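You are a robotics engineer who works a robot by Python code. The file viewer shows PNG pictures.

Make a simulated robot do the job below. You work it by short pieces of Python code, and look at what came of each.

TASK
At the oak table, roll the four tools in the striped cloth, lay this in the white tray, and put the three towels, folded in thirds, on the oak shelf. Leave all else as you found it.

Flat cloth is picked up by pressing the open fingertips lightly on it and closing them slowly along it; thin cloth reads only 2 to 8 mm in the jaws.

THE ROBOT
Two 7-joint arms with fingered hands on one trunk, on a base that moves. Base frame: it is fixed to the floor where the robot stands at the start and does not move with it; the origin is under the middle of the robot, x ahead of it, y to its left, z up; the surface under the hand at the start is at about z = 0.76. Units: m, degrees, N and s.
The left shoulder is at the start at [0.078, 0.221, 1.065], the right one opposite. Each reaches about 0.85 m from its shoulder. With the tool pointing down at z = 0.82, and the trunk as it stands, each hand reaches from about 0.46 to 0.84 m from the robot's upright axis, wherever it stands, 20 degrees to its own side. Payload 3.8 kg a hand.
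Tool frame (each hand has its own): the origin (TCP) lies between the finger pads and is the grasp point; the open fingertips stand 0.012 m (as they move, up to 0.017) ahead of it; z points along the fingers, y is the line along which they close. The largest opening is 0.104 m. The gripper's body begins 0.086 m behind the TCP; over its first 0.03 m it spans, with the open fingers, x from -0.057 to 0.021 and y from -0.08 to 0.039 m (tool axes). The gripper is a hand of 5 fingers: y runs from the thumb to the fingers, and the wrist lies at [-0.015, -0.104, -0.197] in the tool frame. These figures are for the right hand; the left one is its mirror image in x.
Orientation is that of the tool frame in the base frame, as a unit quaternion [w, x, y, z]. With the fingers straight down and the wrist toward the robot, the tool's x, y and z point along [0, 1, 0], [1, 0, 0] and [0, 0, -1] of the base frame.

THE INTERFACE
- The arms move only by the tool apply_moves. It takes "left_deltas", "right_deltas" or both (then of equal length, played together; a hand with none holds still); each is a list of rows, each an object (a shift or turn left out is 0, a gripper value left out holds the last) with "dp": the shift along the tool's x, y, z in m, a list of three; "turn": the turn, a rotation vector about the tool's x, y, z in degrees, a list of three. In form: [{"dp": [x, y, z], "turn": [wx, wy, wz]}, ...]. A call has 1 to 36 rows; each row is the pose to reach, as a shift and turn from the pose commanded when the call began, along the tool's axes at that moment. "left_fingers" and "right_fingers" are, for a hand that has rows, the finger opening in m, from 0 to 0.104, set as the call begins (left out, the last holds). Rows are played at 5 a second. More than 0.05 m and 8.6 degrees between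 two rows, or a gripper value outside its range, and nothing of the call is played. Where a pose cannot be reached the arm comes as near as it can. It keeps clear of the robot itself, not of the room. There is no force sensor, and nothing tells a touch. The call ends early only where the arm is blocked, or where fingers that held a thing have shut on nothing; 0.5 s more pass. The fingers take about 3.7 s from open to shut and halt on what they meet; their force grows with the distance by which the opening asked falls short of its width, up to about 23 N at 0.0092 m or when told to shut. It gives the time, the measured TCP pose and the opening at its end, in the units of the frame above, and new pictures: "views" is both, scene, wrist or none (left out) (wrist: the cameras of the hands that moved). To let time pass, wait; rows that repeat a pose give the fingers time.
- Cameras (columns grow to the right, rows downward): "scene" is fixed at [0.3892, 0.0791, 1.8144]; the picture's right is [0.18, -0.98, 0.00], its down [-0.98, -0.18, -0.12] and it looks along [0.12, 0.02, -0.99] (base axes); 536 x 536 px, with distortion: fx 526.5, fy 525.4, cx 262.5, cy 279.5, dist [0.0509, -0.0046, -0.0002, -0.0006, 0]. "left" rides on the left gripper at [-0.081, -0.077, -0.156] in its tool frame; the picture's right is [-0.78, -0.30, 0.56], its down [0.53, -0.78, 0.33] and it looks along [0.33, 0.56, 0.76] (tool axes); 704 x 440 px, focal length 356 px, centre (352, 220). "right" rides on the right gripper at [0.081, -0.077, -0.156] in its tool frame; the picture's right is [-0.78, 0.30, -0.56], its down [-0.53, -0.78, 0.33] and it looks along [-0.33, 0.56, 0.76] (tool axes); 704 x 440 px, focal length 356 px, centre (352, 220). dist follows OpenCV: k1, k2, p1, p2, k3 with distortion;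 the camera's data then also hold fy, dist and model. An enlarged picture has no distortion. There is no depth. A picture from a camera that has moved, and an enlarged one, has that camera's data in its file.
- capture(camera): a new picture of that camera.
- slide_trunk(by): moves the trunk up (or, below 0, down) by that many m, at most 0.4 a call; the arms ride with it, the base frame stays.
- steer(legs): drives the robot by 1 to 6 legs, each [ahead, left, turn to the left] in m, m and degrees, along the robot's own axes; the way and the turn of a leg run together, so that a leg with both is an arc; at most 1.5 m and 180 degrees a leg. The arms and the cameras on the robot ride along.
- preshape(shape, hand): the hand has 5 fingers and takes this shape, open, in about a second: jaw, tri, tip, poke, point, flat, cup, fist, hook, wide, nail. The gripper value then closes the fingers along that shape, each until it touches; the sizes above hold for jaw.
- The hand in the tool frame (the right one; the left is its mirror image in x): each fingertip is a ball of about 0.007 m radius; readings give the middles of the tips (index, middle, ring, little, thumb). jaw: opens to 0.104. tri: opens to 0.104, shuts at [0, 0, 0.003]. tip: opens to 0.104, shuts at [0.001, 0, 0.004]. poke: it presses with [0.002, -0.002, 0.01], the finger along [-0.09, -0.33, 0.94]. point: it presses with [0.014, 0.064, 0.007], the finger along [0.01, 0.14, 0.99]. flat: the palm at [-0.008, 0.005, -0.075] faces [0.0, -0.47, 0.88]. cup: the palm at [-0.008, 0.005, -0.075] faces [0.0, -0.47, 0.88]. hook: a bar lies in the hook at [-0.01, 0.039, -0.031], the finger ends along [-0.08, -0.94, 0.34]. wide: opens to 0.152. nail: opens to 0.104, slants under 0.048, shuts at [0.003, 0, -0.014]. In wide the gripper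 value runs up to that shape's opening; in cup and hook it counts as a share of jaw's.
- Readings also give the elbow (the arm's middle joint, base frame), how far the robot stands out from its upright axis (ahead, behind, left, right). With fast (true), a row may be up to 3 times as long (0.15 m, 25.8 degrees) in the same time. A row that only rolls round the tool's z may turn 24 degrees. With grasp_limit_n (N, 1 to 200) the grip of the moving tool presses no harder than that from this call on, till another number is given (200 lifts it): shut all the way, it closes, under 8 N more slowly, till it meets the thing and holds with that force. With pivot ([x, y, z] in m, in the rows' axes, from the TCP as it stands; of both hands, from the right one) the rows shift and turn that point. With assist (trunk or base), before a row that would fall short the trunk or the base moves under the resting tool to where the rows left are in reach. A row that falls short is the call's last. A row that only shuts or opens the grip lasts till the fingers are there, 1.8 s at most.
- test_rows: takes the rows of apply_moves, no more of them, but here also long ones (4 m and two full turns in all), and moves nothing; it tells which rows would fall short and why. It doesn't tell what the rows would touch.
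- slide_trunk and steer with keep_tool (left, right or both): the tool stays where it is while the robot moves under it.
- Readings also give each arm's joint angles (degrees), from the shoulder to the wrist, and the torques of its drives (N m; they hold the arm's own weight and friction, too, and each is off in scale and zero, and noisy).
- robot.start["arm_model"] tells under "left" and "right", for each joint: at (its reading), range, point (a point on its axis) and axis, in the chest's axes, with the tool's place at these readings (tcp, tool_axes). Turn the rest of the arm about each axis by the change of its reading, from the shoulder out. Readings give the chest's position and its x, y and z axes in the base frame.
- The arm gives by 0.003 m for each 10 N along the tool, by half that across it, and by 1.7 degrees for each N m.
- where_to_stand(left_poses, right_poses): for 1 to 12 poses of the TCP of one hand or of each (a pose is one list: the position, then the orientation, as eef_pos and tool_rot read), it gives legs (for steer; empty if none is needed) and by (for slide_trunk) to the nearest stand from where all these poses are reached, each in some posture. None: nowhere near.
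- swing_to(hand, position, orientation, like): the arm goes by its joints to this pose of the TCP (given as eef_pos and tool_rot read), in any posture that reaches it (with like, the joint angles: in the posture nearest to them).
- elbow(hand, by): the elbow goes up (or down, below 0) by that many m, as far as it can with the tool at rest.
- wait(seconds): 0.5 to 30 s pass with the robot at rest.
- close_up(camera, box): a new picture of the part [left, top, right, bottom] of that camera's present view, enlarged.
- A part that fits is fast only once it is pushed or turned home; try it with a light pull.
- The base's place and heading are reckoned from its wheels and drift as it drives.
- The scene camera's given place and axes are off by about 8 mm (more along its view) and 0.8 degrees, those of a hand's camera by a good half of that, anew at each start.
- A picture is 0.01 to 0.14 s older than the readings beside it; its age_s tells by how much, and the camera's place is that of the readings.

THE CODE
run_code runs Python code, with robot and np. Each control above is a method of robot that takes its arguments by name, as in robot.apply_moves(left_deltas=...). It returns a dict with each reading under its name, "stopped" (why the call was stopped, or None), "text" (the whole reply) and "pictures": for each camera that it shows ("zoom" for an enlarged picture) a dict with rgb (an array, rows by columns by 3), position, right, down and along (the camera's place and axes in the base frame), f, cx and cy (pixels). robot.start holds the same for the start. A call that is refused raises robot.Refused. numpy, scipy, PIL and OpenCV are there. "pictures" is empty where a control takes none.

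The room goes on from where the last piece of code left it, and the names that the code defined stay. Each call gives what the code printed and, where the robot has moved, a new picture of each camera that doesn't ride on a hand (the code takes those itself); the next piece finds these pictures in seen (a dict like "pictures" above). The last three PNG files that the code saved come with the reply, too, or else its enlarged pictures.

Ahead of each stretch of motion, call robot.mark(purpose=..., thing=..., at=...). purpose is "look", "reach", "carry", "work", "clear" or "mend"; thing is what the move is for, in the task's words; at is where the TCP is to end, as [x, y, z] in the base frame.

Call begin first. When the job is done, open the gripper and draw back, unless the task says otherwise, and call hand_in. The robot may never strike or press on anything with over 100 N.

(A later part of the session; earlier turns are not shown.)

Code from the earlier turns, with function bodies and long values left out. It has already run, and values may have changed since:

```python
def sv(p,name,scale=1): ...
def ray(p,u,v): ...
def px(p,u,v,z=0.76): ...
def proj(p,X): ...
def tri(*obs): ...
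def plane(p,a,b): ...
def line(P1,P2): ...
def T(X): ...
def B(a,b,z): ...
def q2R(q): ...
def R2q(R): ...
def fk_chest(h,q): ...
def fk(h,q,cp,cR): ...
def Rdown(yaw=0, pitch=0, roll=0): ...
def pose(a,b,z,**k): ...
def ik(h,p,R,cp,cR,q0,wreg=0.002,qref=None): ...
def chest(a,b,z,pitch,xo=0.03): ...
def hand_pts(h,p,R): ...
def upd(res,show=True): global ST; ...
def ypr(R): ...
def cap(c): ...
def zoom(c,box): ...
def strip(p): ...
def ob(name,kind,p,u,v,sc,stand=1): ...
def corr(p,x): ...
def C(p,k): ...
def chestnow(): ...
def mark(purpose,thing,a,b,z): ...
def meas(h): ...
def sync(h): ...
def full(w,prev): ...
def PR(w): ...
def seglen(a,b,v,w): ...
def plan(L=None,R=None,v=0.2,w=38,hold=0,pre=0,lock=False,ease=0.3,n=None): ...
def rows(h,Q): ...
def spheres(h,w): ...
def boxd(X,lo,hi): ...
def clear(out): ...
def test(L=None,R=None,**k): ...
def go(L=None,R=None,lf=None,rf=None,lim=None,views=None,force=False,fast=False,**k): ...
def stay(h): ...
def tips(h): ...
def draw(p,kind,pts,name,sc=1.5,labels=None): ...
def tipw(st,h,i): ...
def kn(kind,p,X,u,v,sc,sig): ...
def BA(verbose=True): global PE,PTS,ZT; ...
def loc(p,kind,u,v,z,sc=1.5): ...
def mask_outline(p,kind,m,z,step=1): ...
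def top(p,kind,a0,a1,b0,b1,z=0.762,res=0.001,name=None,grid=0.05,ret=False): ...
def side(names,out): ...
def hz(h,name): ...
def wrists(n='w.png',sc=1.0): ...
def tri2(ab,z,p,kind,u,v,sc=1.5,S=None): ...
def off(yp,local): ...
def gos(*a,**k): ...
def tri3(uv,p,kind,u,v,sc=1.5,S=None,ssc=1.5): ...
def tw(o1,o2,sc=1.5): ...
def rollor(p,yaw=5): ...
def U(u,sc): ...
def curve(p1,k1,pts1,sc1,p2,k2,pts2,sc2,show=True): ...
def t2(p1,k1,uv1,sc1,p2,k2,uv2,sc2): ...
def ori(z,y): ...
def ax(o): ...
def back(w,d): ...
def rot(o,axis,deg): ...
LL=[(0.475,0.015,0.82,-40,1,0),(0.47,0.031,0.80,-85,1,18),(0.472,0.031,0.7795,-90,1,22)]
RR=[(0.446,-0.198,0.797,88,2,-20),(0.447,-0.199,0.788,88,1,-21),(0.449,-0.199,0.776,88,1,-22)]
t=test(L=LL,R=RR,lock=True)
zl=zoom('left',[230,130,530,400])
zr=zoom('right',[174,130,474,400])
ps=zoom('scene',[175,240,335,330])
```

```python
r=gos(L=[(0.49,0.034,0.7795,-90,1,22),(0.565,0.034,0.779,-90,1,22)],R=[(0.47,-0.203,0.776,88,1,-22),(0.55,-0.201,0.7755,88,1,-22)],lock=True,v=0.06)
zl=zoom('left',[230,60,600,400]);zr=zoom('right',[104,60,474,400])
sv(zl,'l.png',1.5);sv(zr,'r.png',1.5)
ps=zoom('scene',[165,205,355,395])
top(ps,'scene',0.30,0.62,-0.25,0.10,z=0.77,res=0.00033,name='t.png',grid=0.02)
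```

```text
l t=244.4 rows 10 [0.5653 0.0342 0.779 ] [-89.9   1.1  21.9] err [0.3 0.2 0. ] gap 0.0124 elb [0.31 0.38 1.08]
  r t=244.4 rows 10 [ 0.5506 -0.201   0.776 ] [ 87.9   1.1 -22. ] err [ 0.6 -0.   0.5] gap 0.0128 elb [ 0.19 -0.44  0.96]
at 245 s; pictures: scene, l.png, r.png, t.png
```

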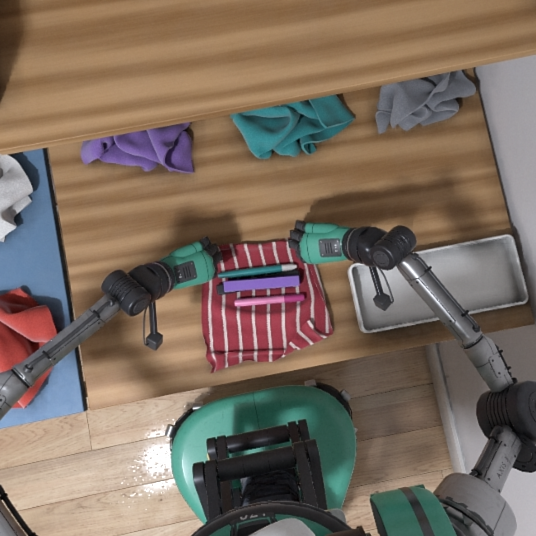

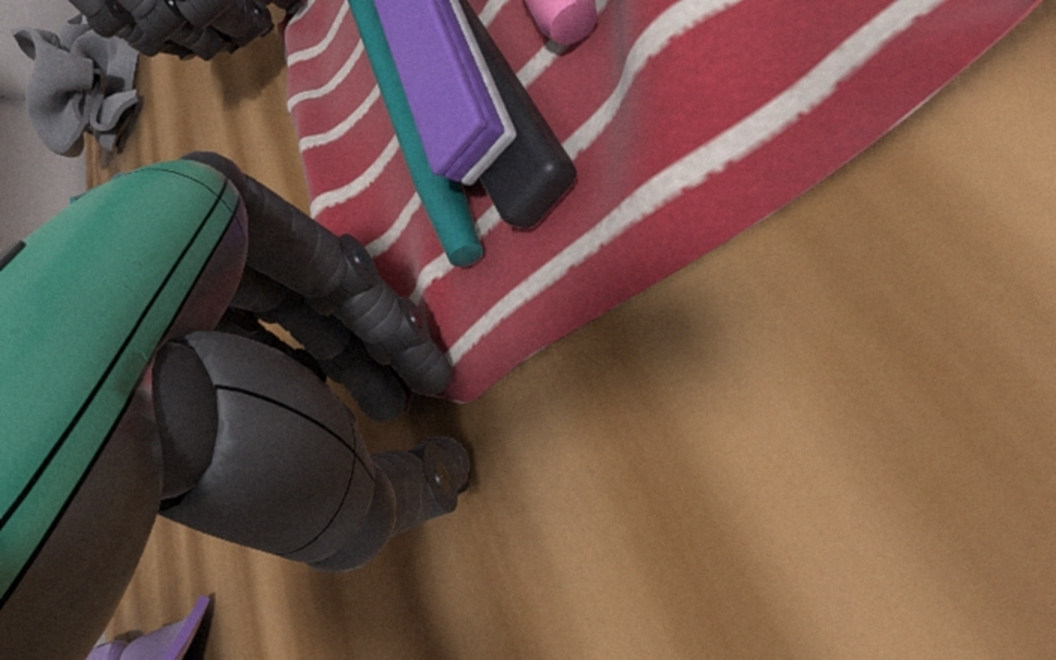

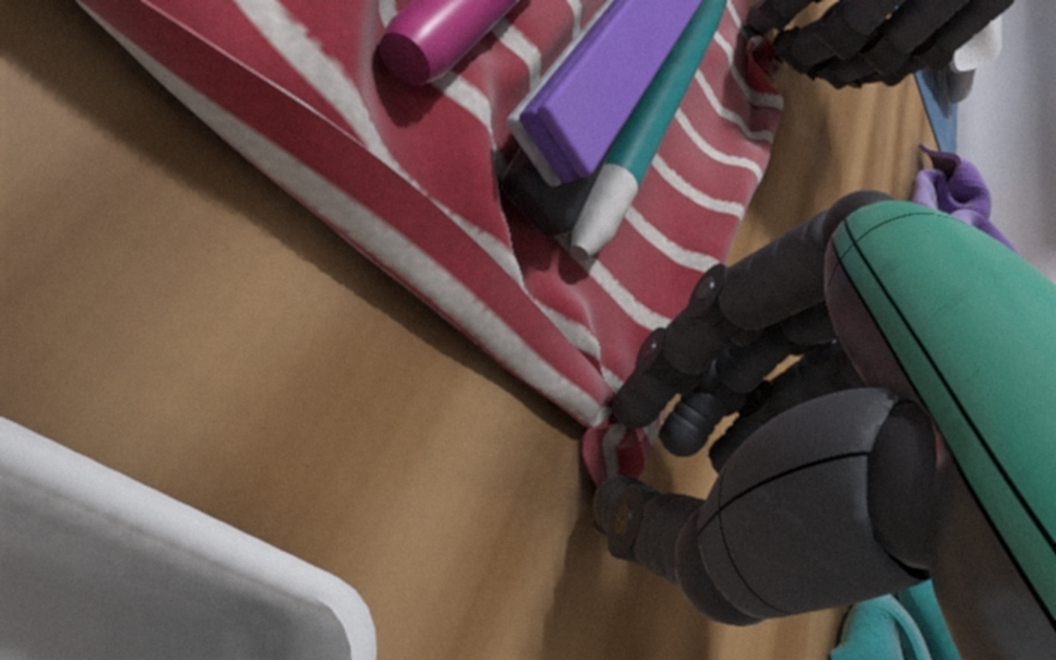

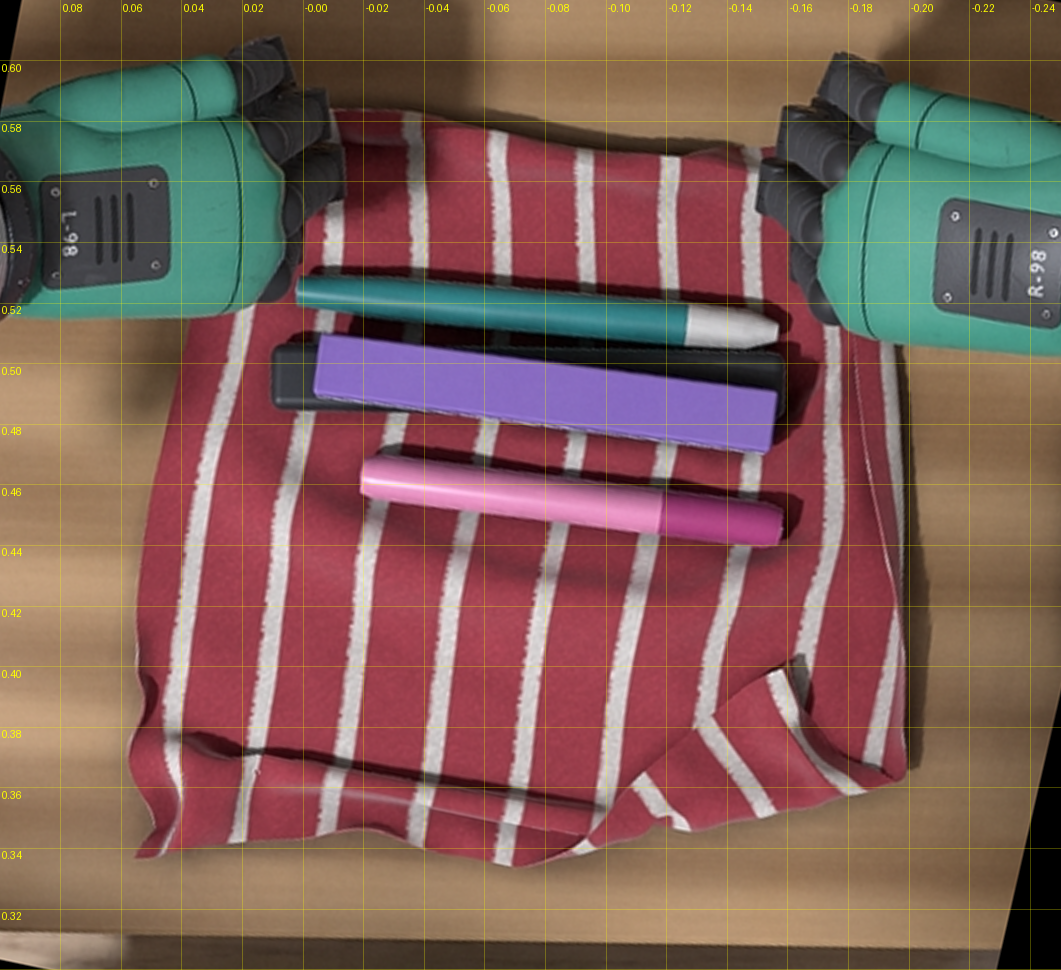

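```python
mark('mend','four tools',0.49,-0.085,0.777)
r=gos(L=[(0.567,0.035,0.795,-90,1,20)],R=[(0.552,-0.202,0.795,87,1,-20)],lock=True,v=0.1,ease=0)
LL=[(0.565,0.045,0.815,-90,0,12),(0.555,0.055,0.82,-90,0,0)]
RR=[(0.53,-0.17,0.825,55,1,-10),(0.487,-0.086,0.815,-1,0,0)]
t=test(L=LL,R=RR,lock=True)
if 'every row' in t['text']:
    r=gos(L=LL,R=RR,lock=True,lf=0.05,rf=0.094)
zl=zoom('left',[230,60,600,400]);zr=zoom('right',[104,60,474,400])
sv(zl,'l.png',1.5);sv(zr,'r.png',1.5)
ps=zoom('scene',[165,205,355,395])
top(ps,'scene',0.30,0.62,-0.25,0.10,z=0.77,res=0.00033,name='t.png',grid=0.02)
```

```text
l t=245.3 rows 1 [0.5674 0.0349 0.7944] [-89.8   1.3  19.7] err [ 0.4 -0.1 -0.6] gap 0.0124 elb [0.31 0.38 1.09]
  r t=245.3 rows 1 [ 0.5527 -0.2018  0.7947] [ 87.    0.9 -20. ] err [ 0.7  0.2 -0.3] gap 0.0128 elb [ 0.19 -0.44  0.97]
14 rows {'shelf': 0.095, 'wall': 0.258, 'hands': 0.052}
every row is in reach
left fingertips at the last pose, as now bent (base frame): [[0.496, 0.237, 0.816], [0.513, 0.243, 0.816], [0.529, 0.249, 0.82], [0.543, 0.252, 0.832], [0.493, 0.265, 0.817]]
right fingertips at the last pose, as now bent (base frame): [[0.497, 0.107, 0.811], [0.503, 0.091, 0.811], [0.508, 0.076, 0.815], [0.515, 0.061, 0.827], [0.472, 0.091, 0.812]]
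  l t=248.5 rows 14 [0.5556 0.0549 0.8195] [-90.    0.1   0.1] err [ 0.6 -0.1 -0.5] gap 0.0488 elb [0.32 0.36 1.09]
  r t=248.5 rows 14 [ 0.488  -0.086   0.8144] [-1.2 -0.1  0.2] err [ 1.  -0.  -0.6] gap 0.0932 elb [ 0.22 -0.36  0.91]
at 249 s; pictures: scene, l.png, r.png, t.png
```

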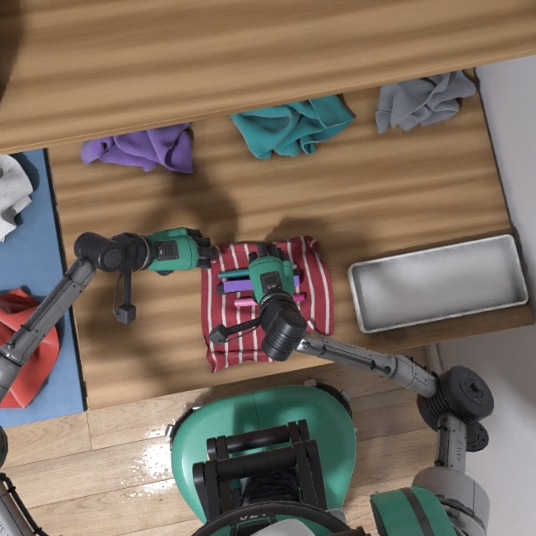

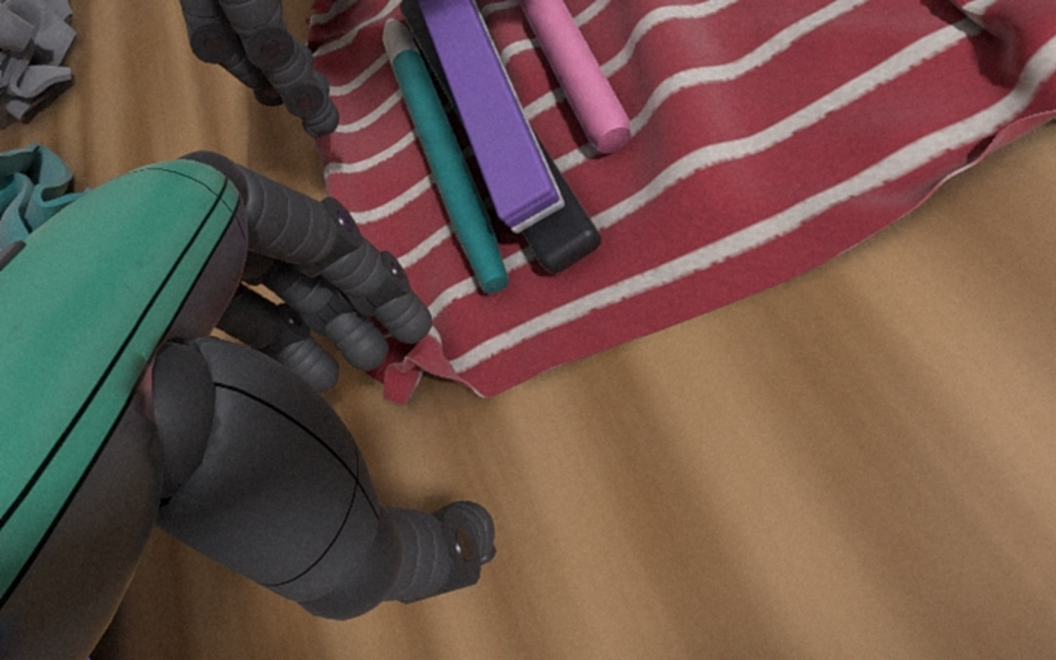

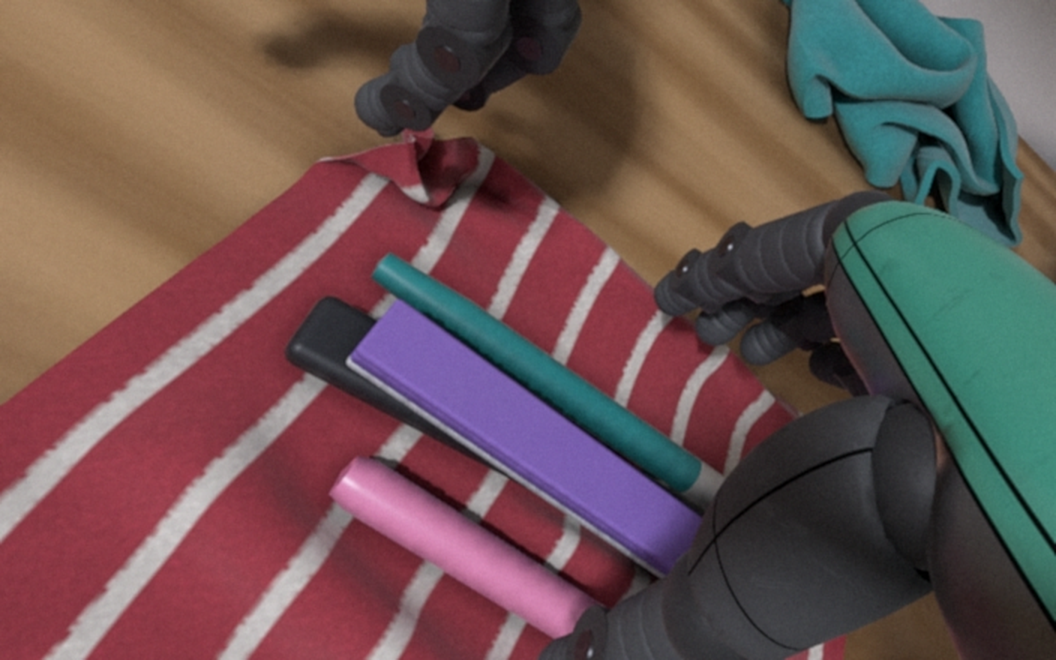

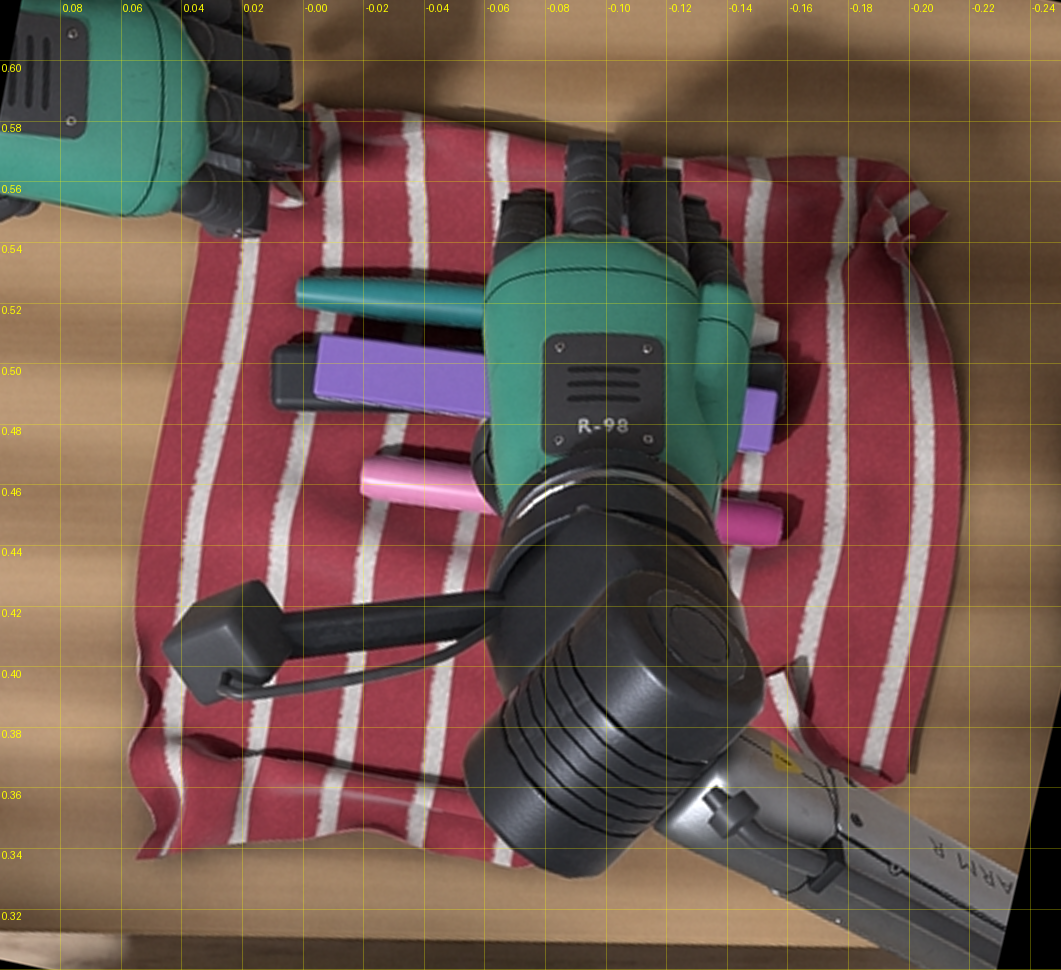

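```python
r=gos(R=[(0.4835,-0.085,0.7775,-1,0,0)],v=0.08,rf=0.09)
r=gos(R=[(0.4925,-0.085,0.777,-1,0,0)],rf=0.052,lim=3,n=8,ease=0)
zl=zoom('left',[230,20,600,400]);zr=zoom('right',[104,60,474,400])
sv(zl,'l.png',1.5);sv(zr,'r.png',1.5)
ps=zoom('scene',[165,205,355,395])
top(ps,'scene',0.40,0.62,-0.25,0.10,z=0.77,res=0.00033,name='t.png',grid=0.02)
```

```text
r t=249.6 rows 4 [ 0.4841 -0.0844  0.7772] [-1.  -0.1  0.2] err [ 0.6  0.6 -0.3] gap 0.092 elb [ 0.2  -0.37  0.9 ]
  r t=251.7 rows 8 [ 0.4931 -0.0843  0.7766] [-1.  -0.1  0.2] err [ 0.6  0.7 -0.4] gap 0.0528 elb [ 0.21 -0.36  0.9 ]
at 252 s; pictures: scene, l.png, r.png, t.png
```

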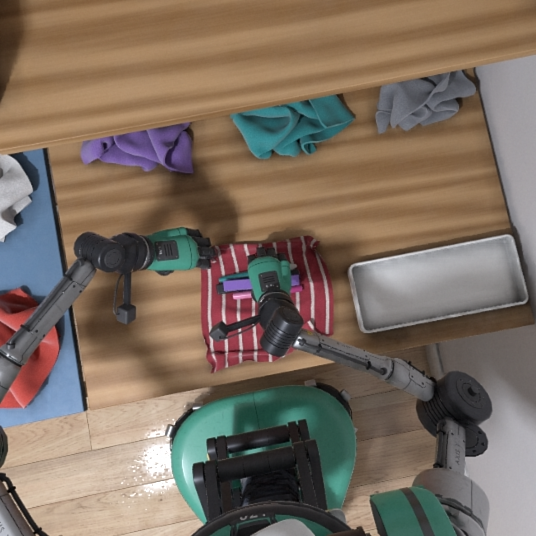

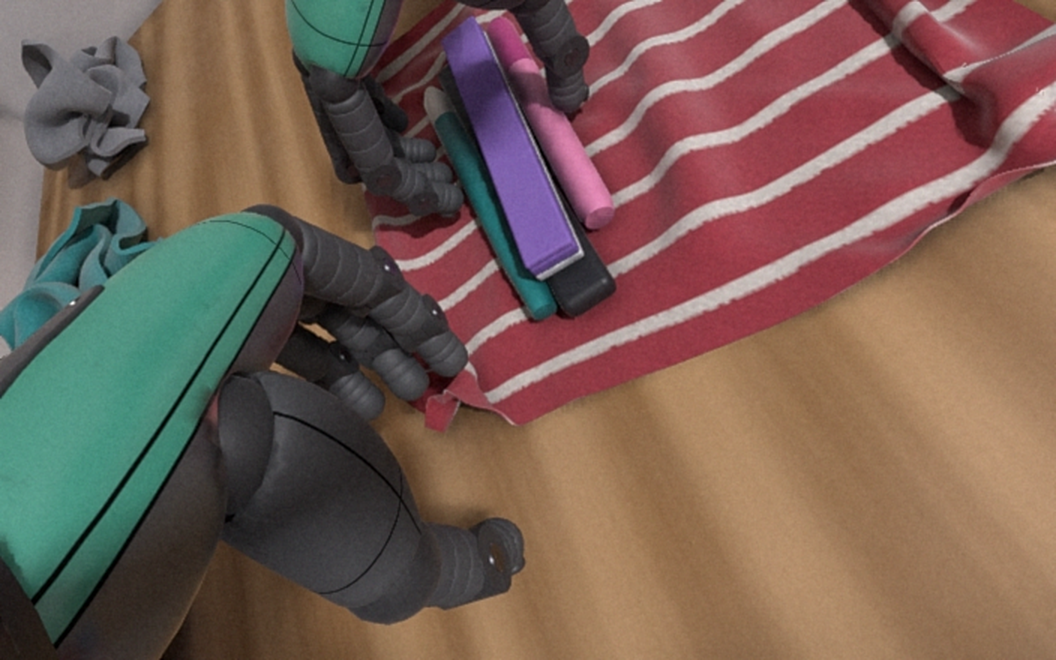

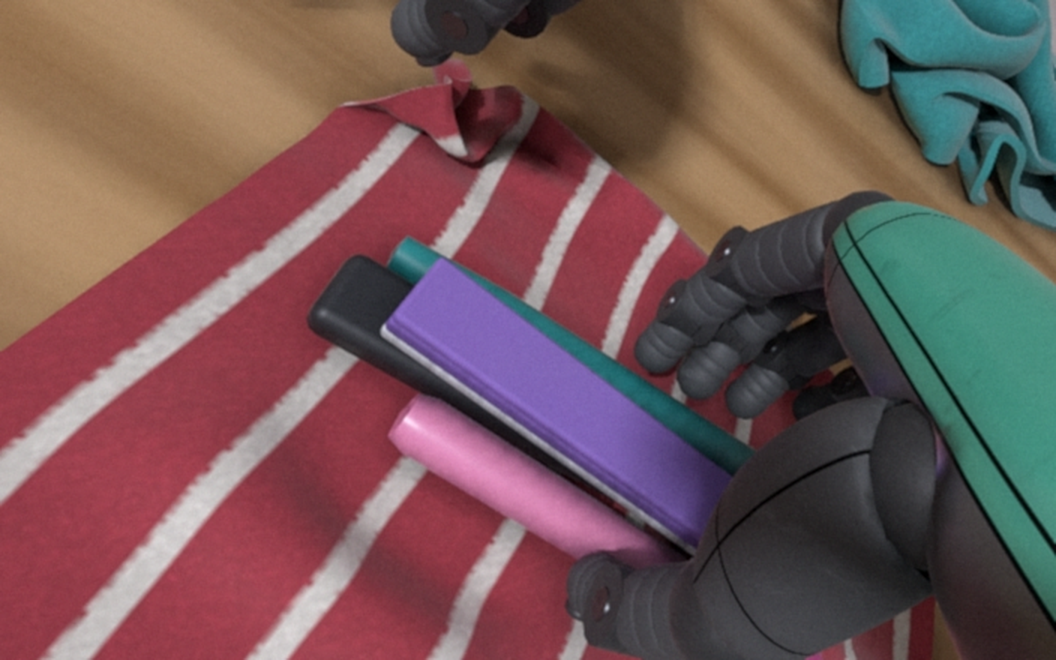

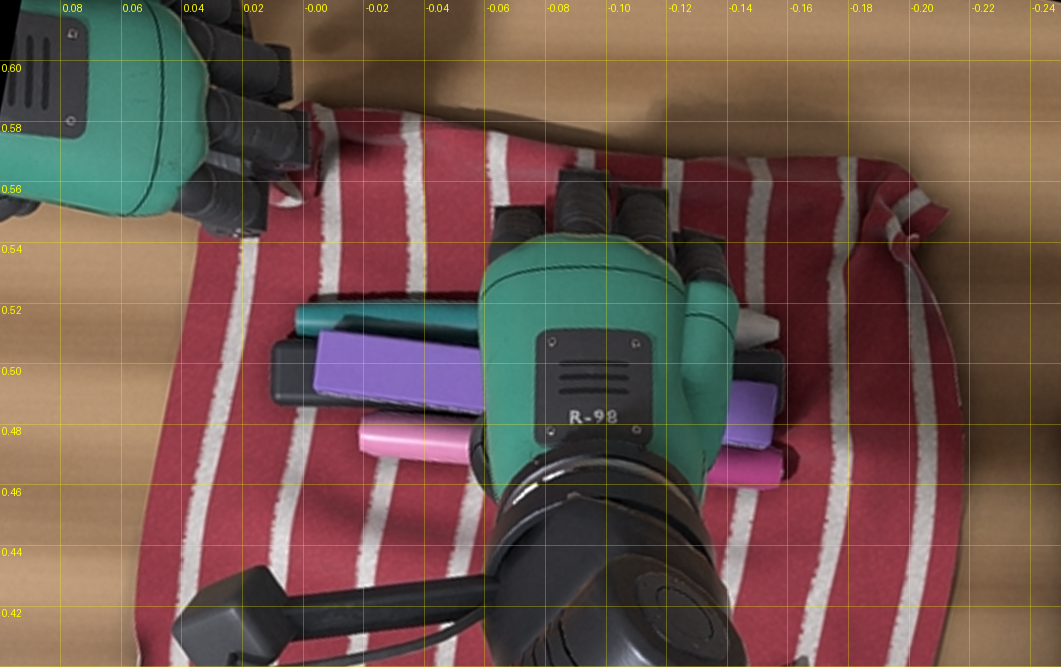

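```python
r=gos(R=[(0.4935,-0.085,0.7885,4,0,0)],rf=0.056,v=0.06)
r=gos(R=[(0.4945,-0.085,0.7885,4.5,0,0)],rf=0.016,lim=3,n=7,ease=0)
ps=zoom('scene',[165,205,355,395])
top(ps,'scene',0.44,0.54,-0.20,0.04,z=0.782,res=0.00025,name='t.png',grid=0.02)
zl=zoom('left',[230,20,600,400]);sv(zl,'l.png',1.5)
```

```text
r t=252.7 rows 3 [ 0.4943 -0.0852  0.7885] [4.1 0.1 0.1] err [ 0.8 -0.2  0. ] gap 0.0552 elb [ 0.21 -0.37  0.91]
  r t=254.2 rows 7 [ 0.4955 -0.0852  0.7879] [ 4.5 -0.   0.3] err [ 1.  -0.2 -0.6] gap 0.018 elb [ 0.21 -0.37  0.91]
at 254 s; pictures: scene, t.png, l.png
```

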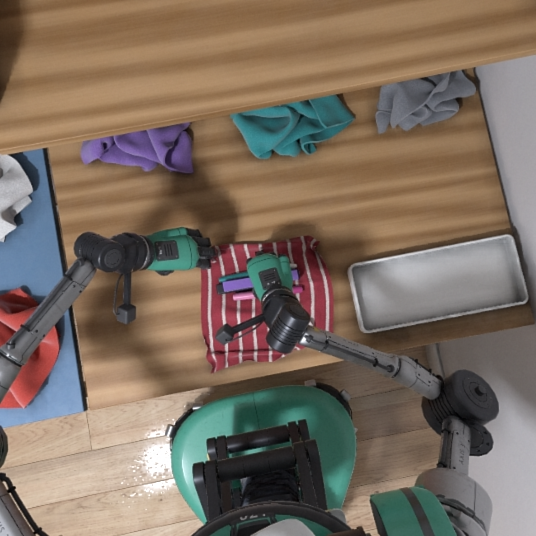

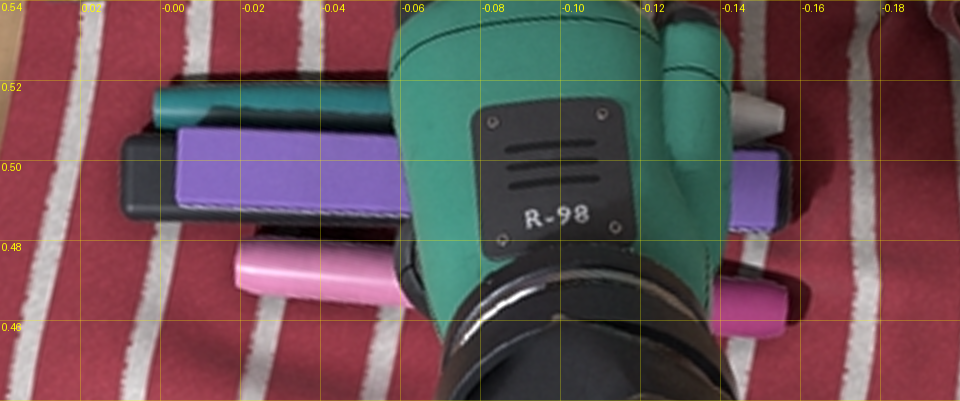

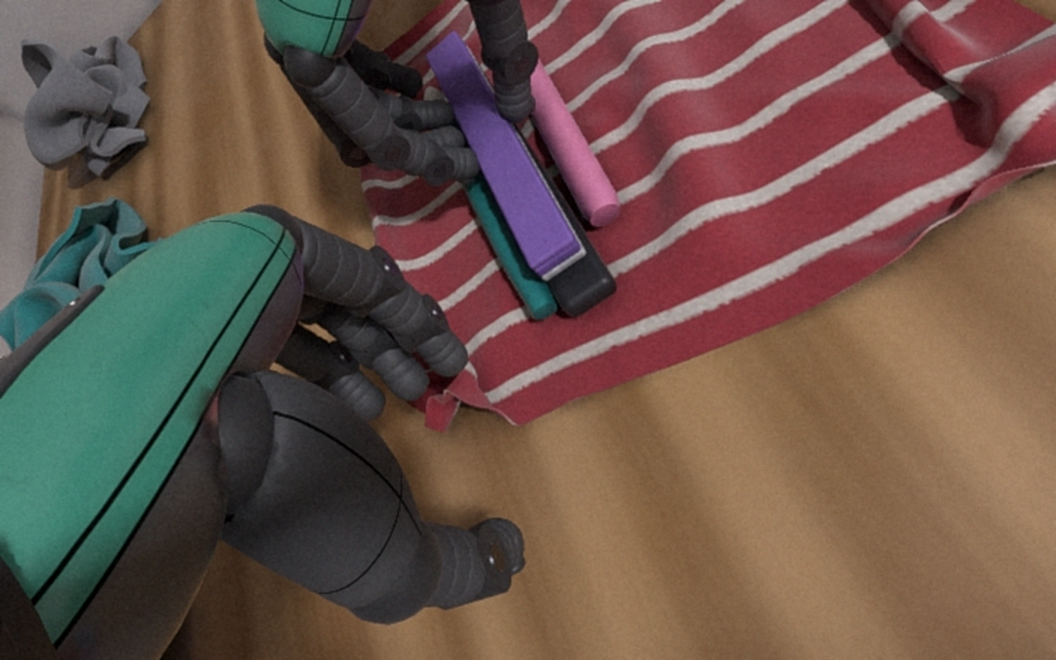

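```python
r=gos(R=[(0.492,-0.086,0.7895,3,0,0)],rf=0.072,lim=15,n=7,ease=0)
r=gos(R=[(0.489,-0.088,0.777,1,0,0)],v=0.06)
r=gos(R=[(0.4835,-0.088,0.7765,0,0,0)],rf=0.049,lim=3,n=6,ease=0)
ps=zoom('scene',[165,205,355,395])
top(ps,'scene',0.42,0.60,-0.23,0.06,z=0.775,res=0.00028,name='t.png',grid=0.02)
zl=zoom('left',[230,20,600,400]);sv(zl,'l.png',1.5)
```

```text
r t=256.0 rows 7 [ 0.4928 -0.0857  0.789 ] [3.1 0.  0.2] err [ 0.8  0.3 -0.5] gap 0.0724 elb [ 0.21 -0.37  0.9 ]
  r t=256.9 rows 3 [ 0.49   -0.0882  0.7766] [1.2 0.  0.2] err [ 1.  -0.2 -0.4] gap 0.0724 elb [ 0.2  -0.37  0.9 ]
  r t=258.3 rows 6 [ 0.4846 -0.0877  0.7764] [0.1 0.1 0.1] err [ 1.1  0.3 -0.1] gap 0.0492 elb [ 0.2  -0.37  0.9 ]
at 258 s; pictures: scene, t.png, l.png
```

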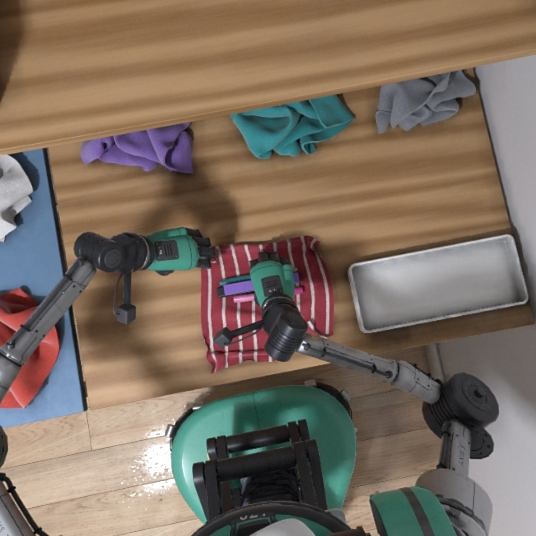

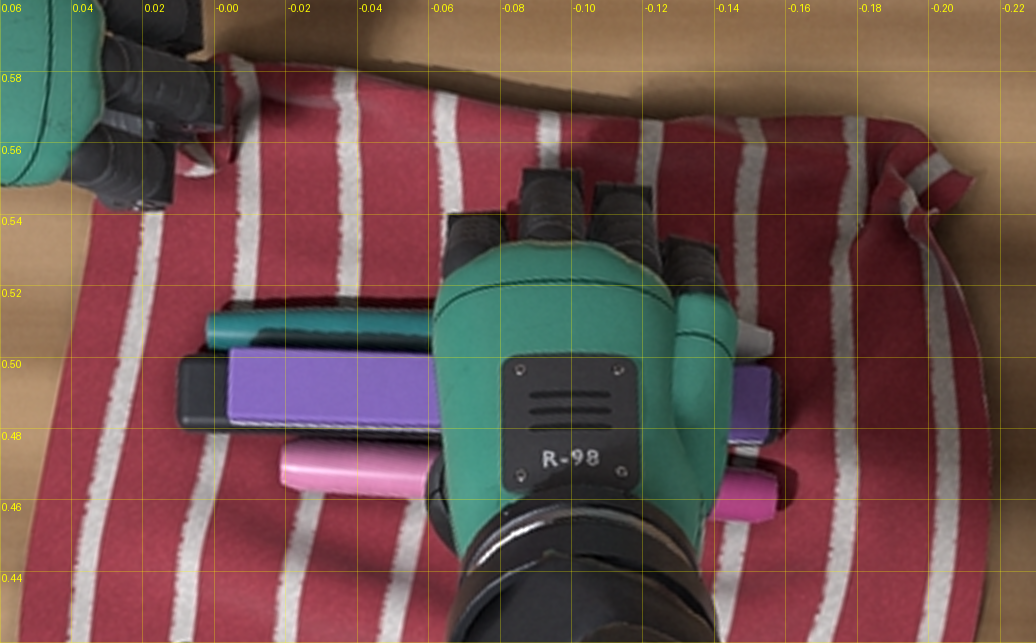

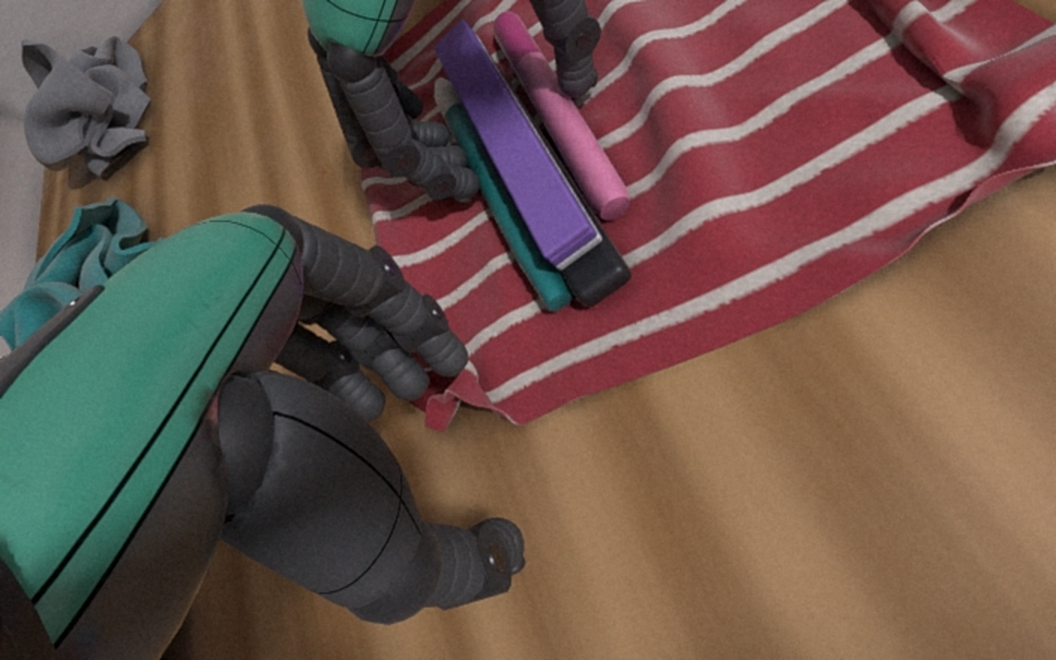

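```python
r=gos(R=[(0.4825,-0.088,0.776,0,0,0)],rf=0.042,lim=3,n=3,ease=0)
ps=zoom('scene',[165,205,355,395])
top(ps,'scene',0.42,0.60,-0.23,0.06,z=0.775,res=0.00028,name='t.png',grid=0.02)
zl=zoom('left',[330,20,560,250]);sv(zl,'l.png',1.5)
```

```text
r t=260.2 rows 3 [ 0.4836 -0.0875  0.7767] [0.3 0.  0.2] err [1.1 0.5 0.7] gap 0.044 elb [ 0.2  -0.37  0.9 ]
at 260 s; pictures: scene, t.png, l.png
```

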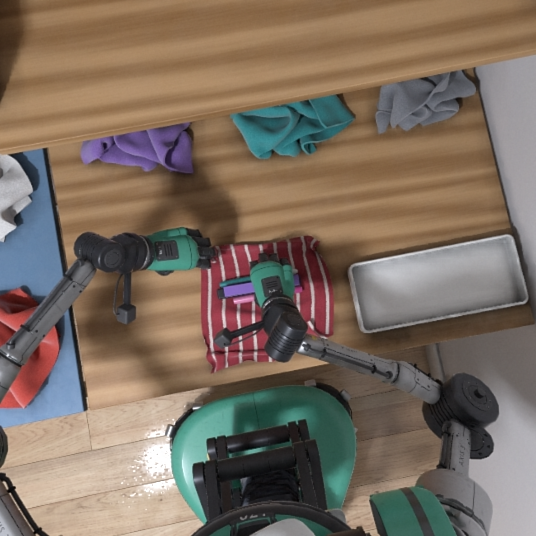

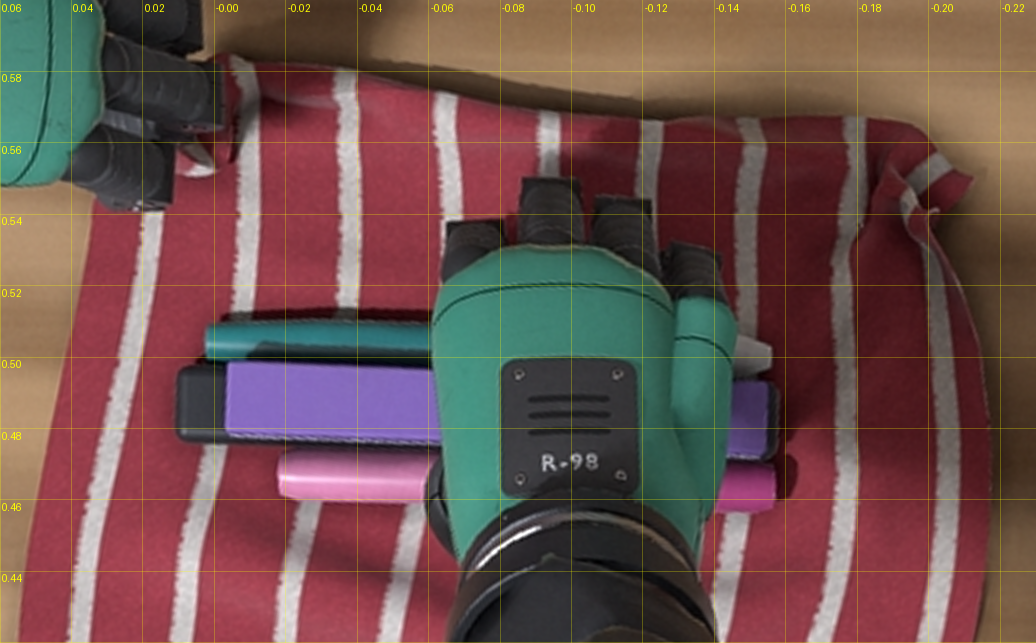

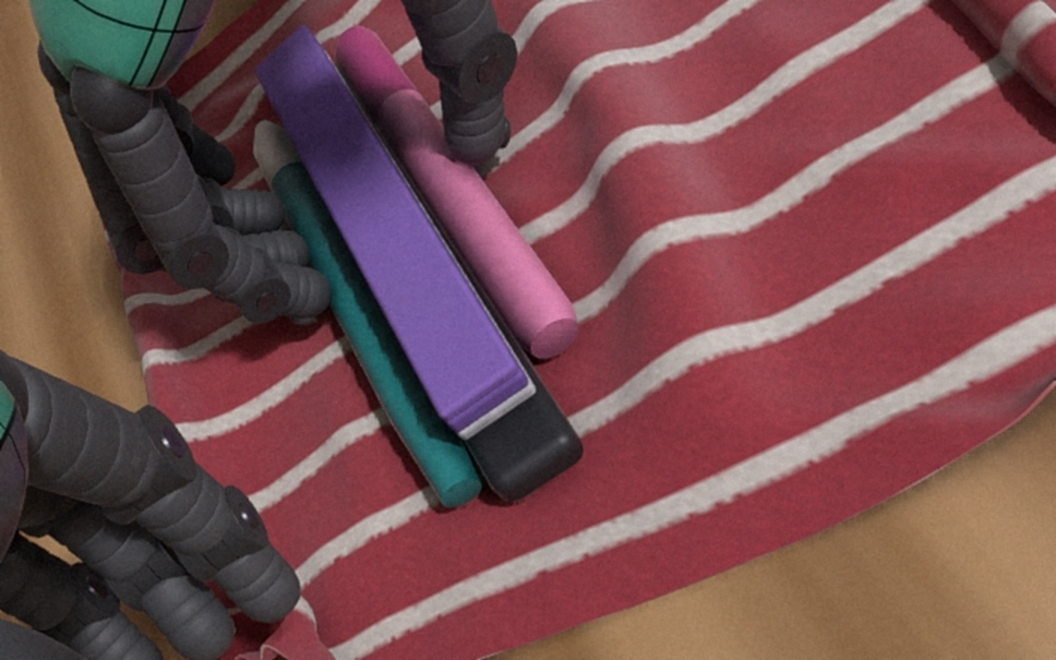

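```python
r=gos(R=[(0.4755,-0.088,0.7768,-1,0,0)],n=3,ease=0)
r=gos(R=stay('right'),rf=0.054,lim=15,n=1)
mark('work','far flap of the striped cloth',0.56,-0.185,0.775)
r=gos(R=[(0.476,-0.089,0.80,0,0,0)],v=0.1,ease=0)
LL=[(0.56,0.04,0.815,-90,0,0),(0.565,0.01,0.803,-92,0,0)]
RR=[(0.51,-0.14,0.82,42,0,0),(0.55,-0.183,0.80,88,0,0)]
t=test(L=LL,R=RR,lock=True)
if 'every row' in t['text']:
    r=gos(L=LL,R=RR,lock=True,lf=0.046,rf=0.046)
zl=zoom('left',[230,100,560,400]);zr=zoom('right',[144,100,474,400])
sv(zl,'l.png',1.5);sv(zr,'r.png',1.5)
ps=zoom('scene',[165,205,355,395])
top(ps,'scene',0.30,0.62,-0.25,0.10,z=0.77,res=0.00033,name='t.png',grid=0.02)
```

```text
r t=261.5 rows 3 [ 0.4761 -0.0878  0.7769] [-0.8  0.2  0.1] err [0.6 0.2 0.1] gap 0.0428 elb [ 0.2  -0.37  0.9 ]
  r t=262.3 rows 1 [ 0.4763 -0.0881  0.7766] [-0.8  0.1  0.1] err [ 0.8 -0.1 -0.2] gap 0.0532 elb [ 0.2  -0.37  0.9 ]
  r t=263.1 rows 2 [ 0.4765 -0.089   0.7995] [-0.1  0.1  0.1] err [ 0.5 -0.  -0.5] gap 0.0536 elb [ 0.2  -0.37  0.91]
14 rows {'shelf': 0.092, 'wall': 0.273, 'hands': 0.034}
every row is in reach
left fingertips at the last pose, as now bent (base frame): [[0.528, 0.183, 0.799], [0.544, 0.187, 0.799], [0.56, 0.193, 0.803], [0.575, 0.195, 0.815], [0.513, 0.245, 0.8]]
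right fingertips at the last pose, as now bent (base frame): [[0.563, 0.059, 0.796], [0.579, 0.064, 0.796], [0.594, 0.07, 0.8], [0.608, 0.078, 0.812], [0.591, -0.004, 0.797]]
  l t=266.4 rows 14 [0.5656 0.0102 0.802 ] [-92.    0.1  -0.2] err [ 0.6  0.2 -1. ] gap 0.046 elb [0.34 0.32 1.08]
  r t=266.4 rows 14 [ 0.551  -0.1824  0.7999] [87.9 -0.1  0.1] err [ 1.   0.6 -0.1] gap 0.0468 elb [ 0.25 -0.39  0.97]
at 266 s; pictures: scene, l.png, r.png, t.png
```

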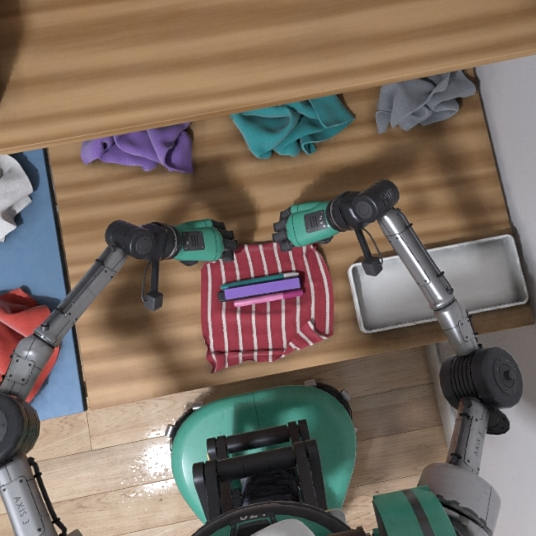

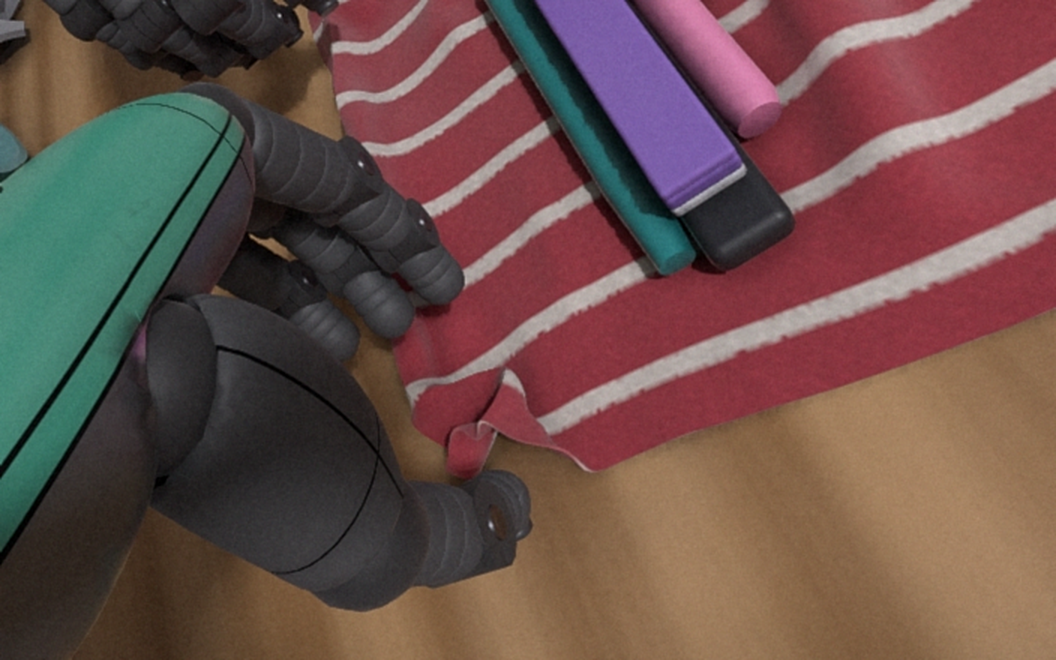

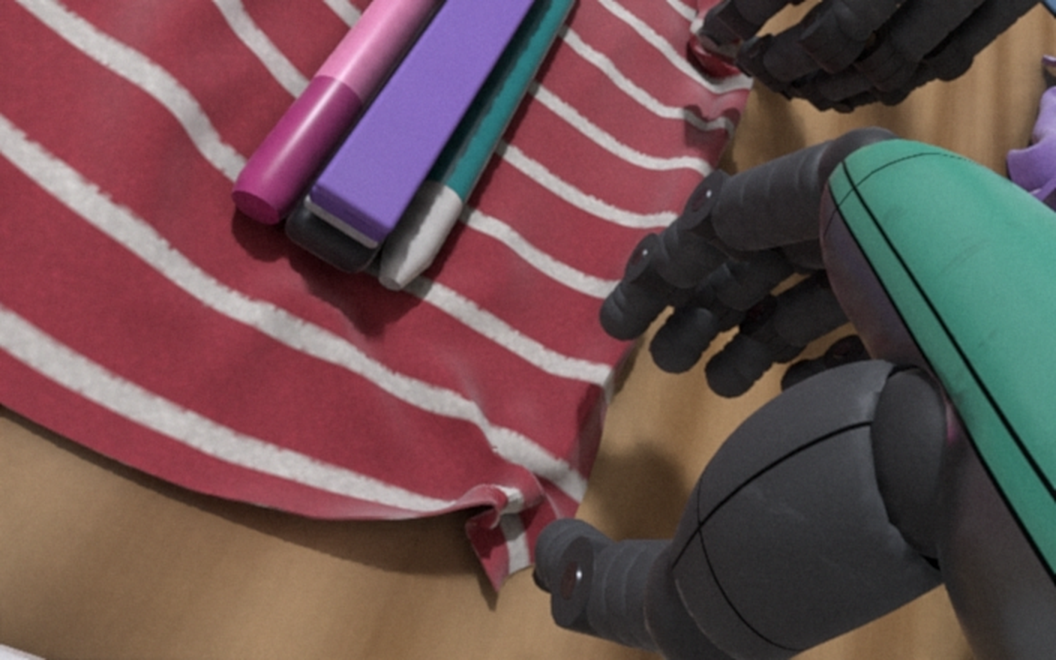

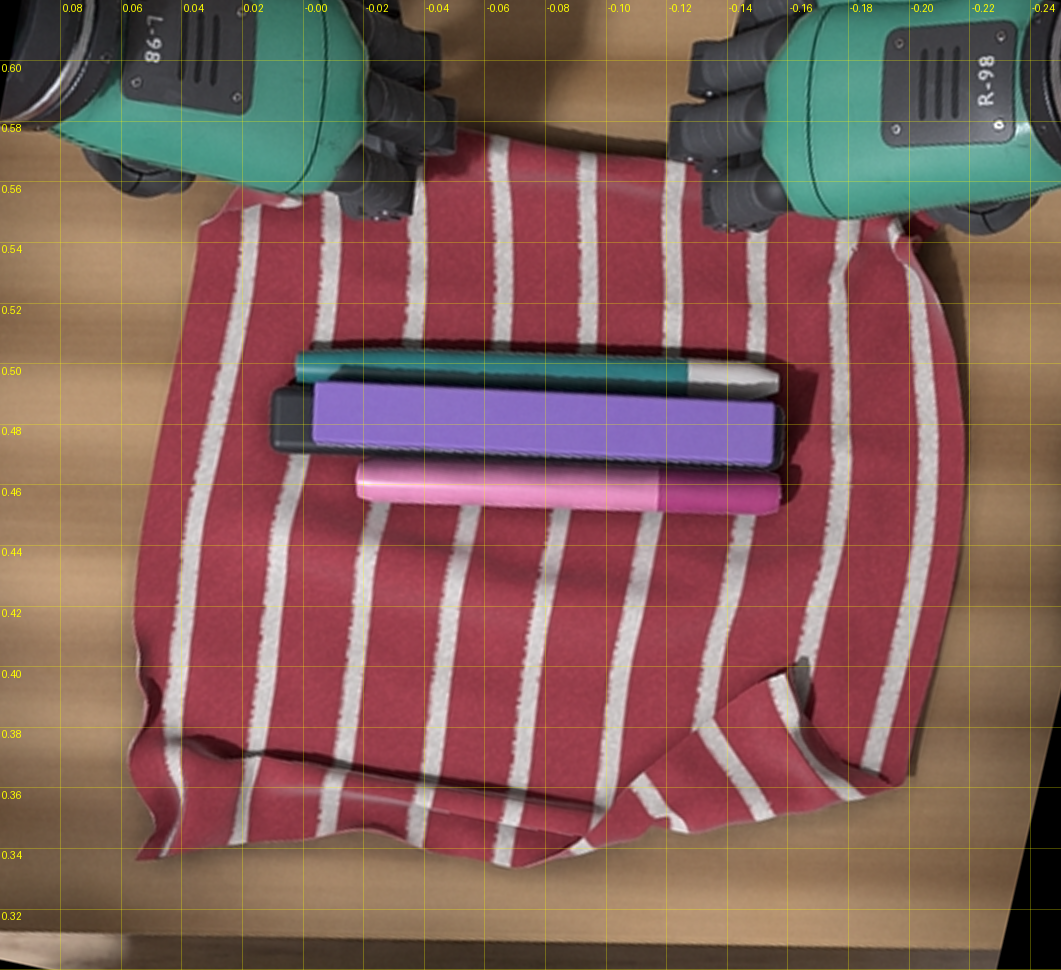

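```python
r=gos(L=[(0.572,-0.004,0.786,-93,-0.3,0),(0.572,-0.004,0.7735,-93,-0.3,0)],R=[(0.5525,-0.178,0.783,89,-0.3,0),(0.5525,-0.178,0.7685,89,-0.3,0)],lock=True,v=0.06)
print(tips('left').round(4));print(tips('right').round(4))
zl=zoom('left',[230,180,500,400]);zr=zoom('right',[204,180,474,400])
sv(zl,'l.png',1.2);sv(zr,'r.png',1.2)
```

```text
l t=267.9 rows 5 [ 0.5727 -0.0049  0.7756] [-93.   -0.   -0.1] err [ 0.7 -0.9  2.1] gap 0.0456 elb [0.34 0.29 1.06]
  r t=267.9 rows 5 [ 0.5536 -0.1772  0.7697] [88.8 -0.5  0.1] err [1.1 0.8 1.2] gap 0.0468 elb [ 0.25 -0.38  0.96]
[[ 0.5648 -0.034   0.7714]
 [ 0.5822 -0.035   0.7712]
 [ 0.5993 -0.0362  0.7748]
 [ 0.6129 -0.0406  0.7877]
 [ 0.5748  0.0258  0.7725]]
[[ 0.5477 -0.1465  0.765 ]
 [ 0.565  -0.1467  0.7656]
 [ 0.5807 -0.1459  0.7694]
 [ 0.5969 -0.1443  0.7819]
 [ 0.5531 -0.2077  0.7665]]
at 268 s; pictures: scene, l.png, r.png
```

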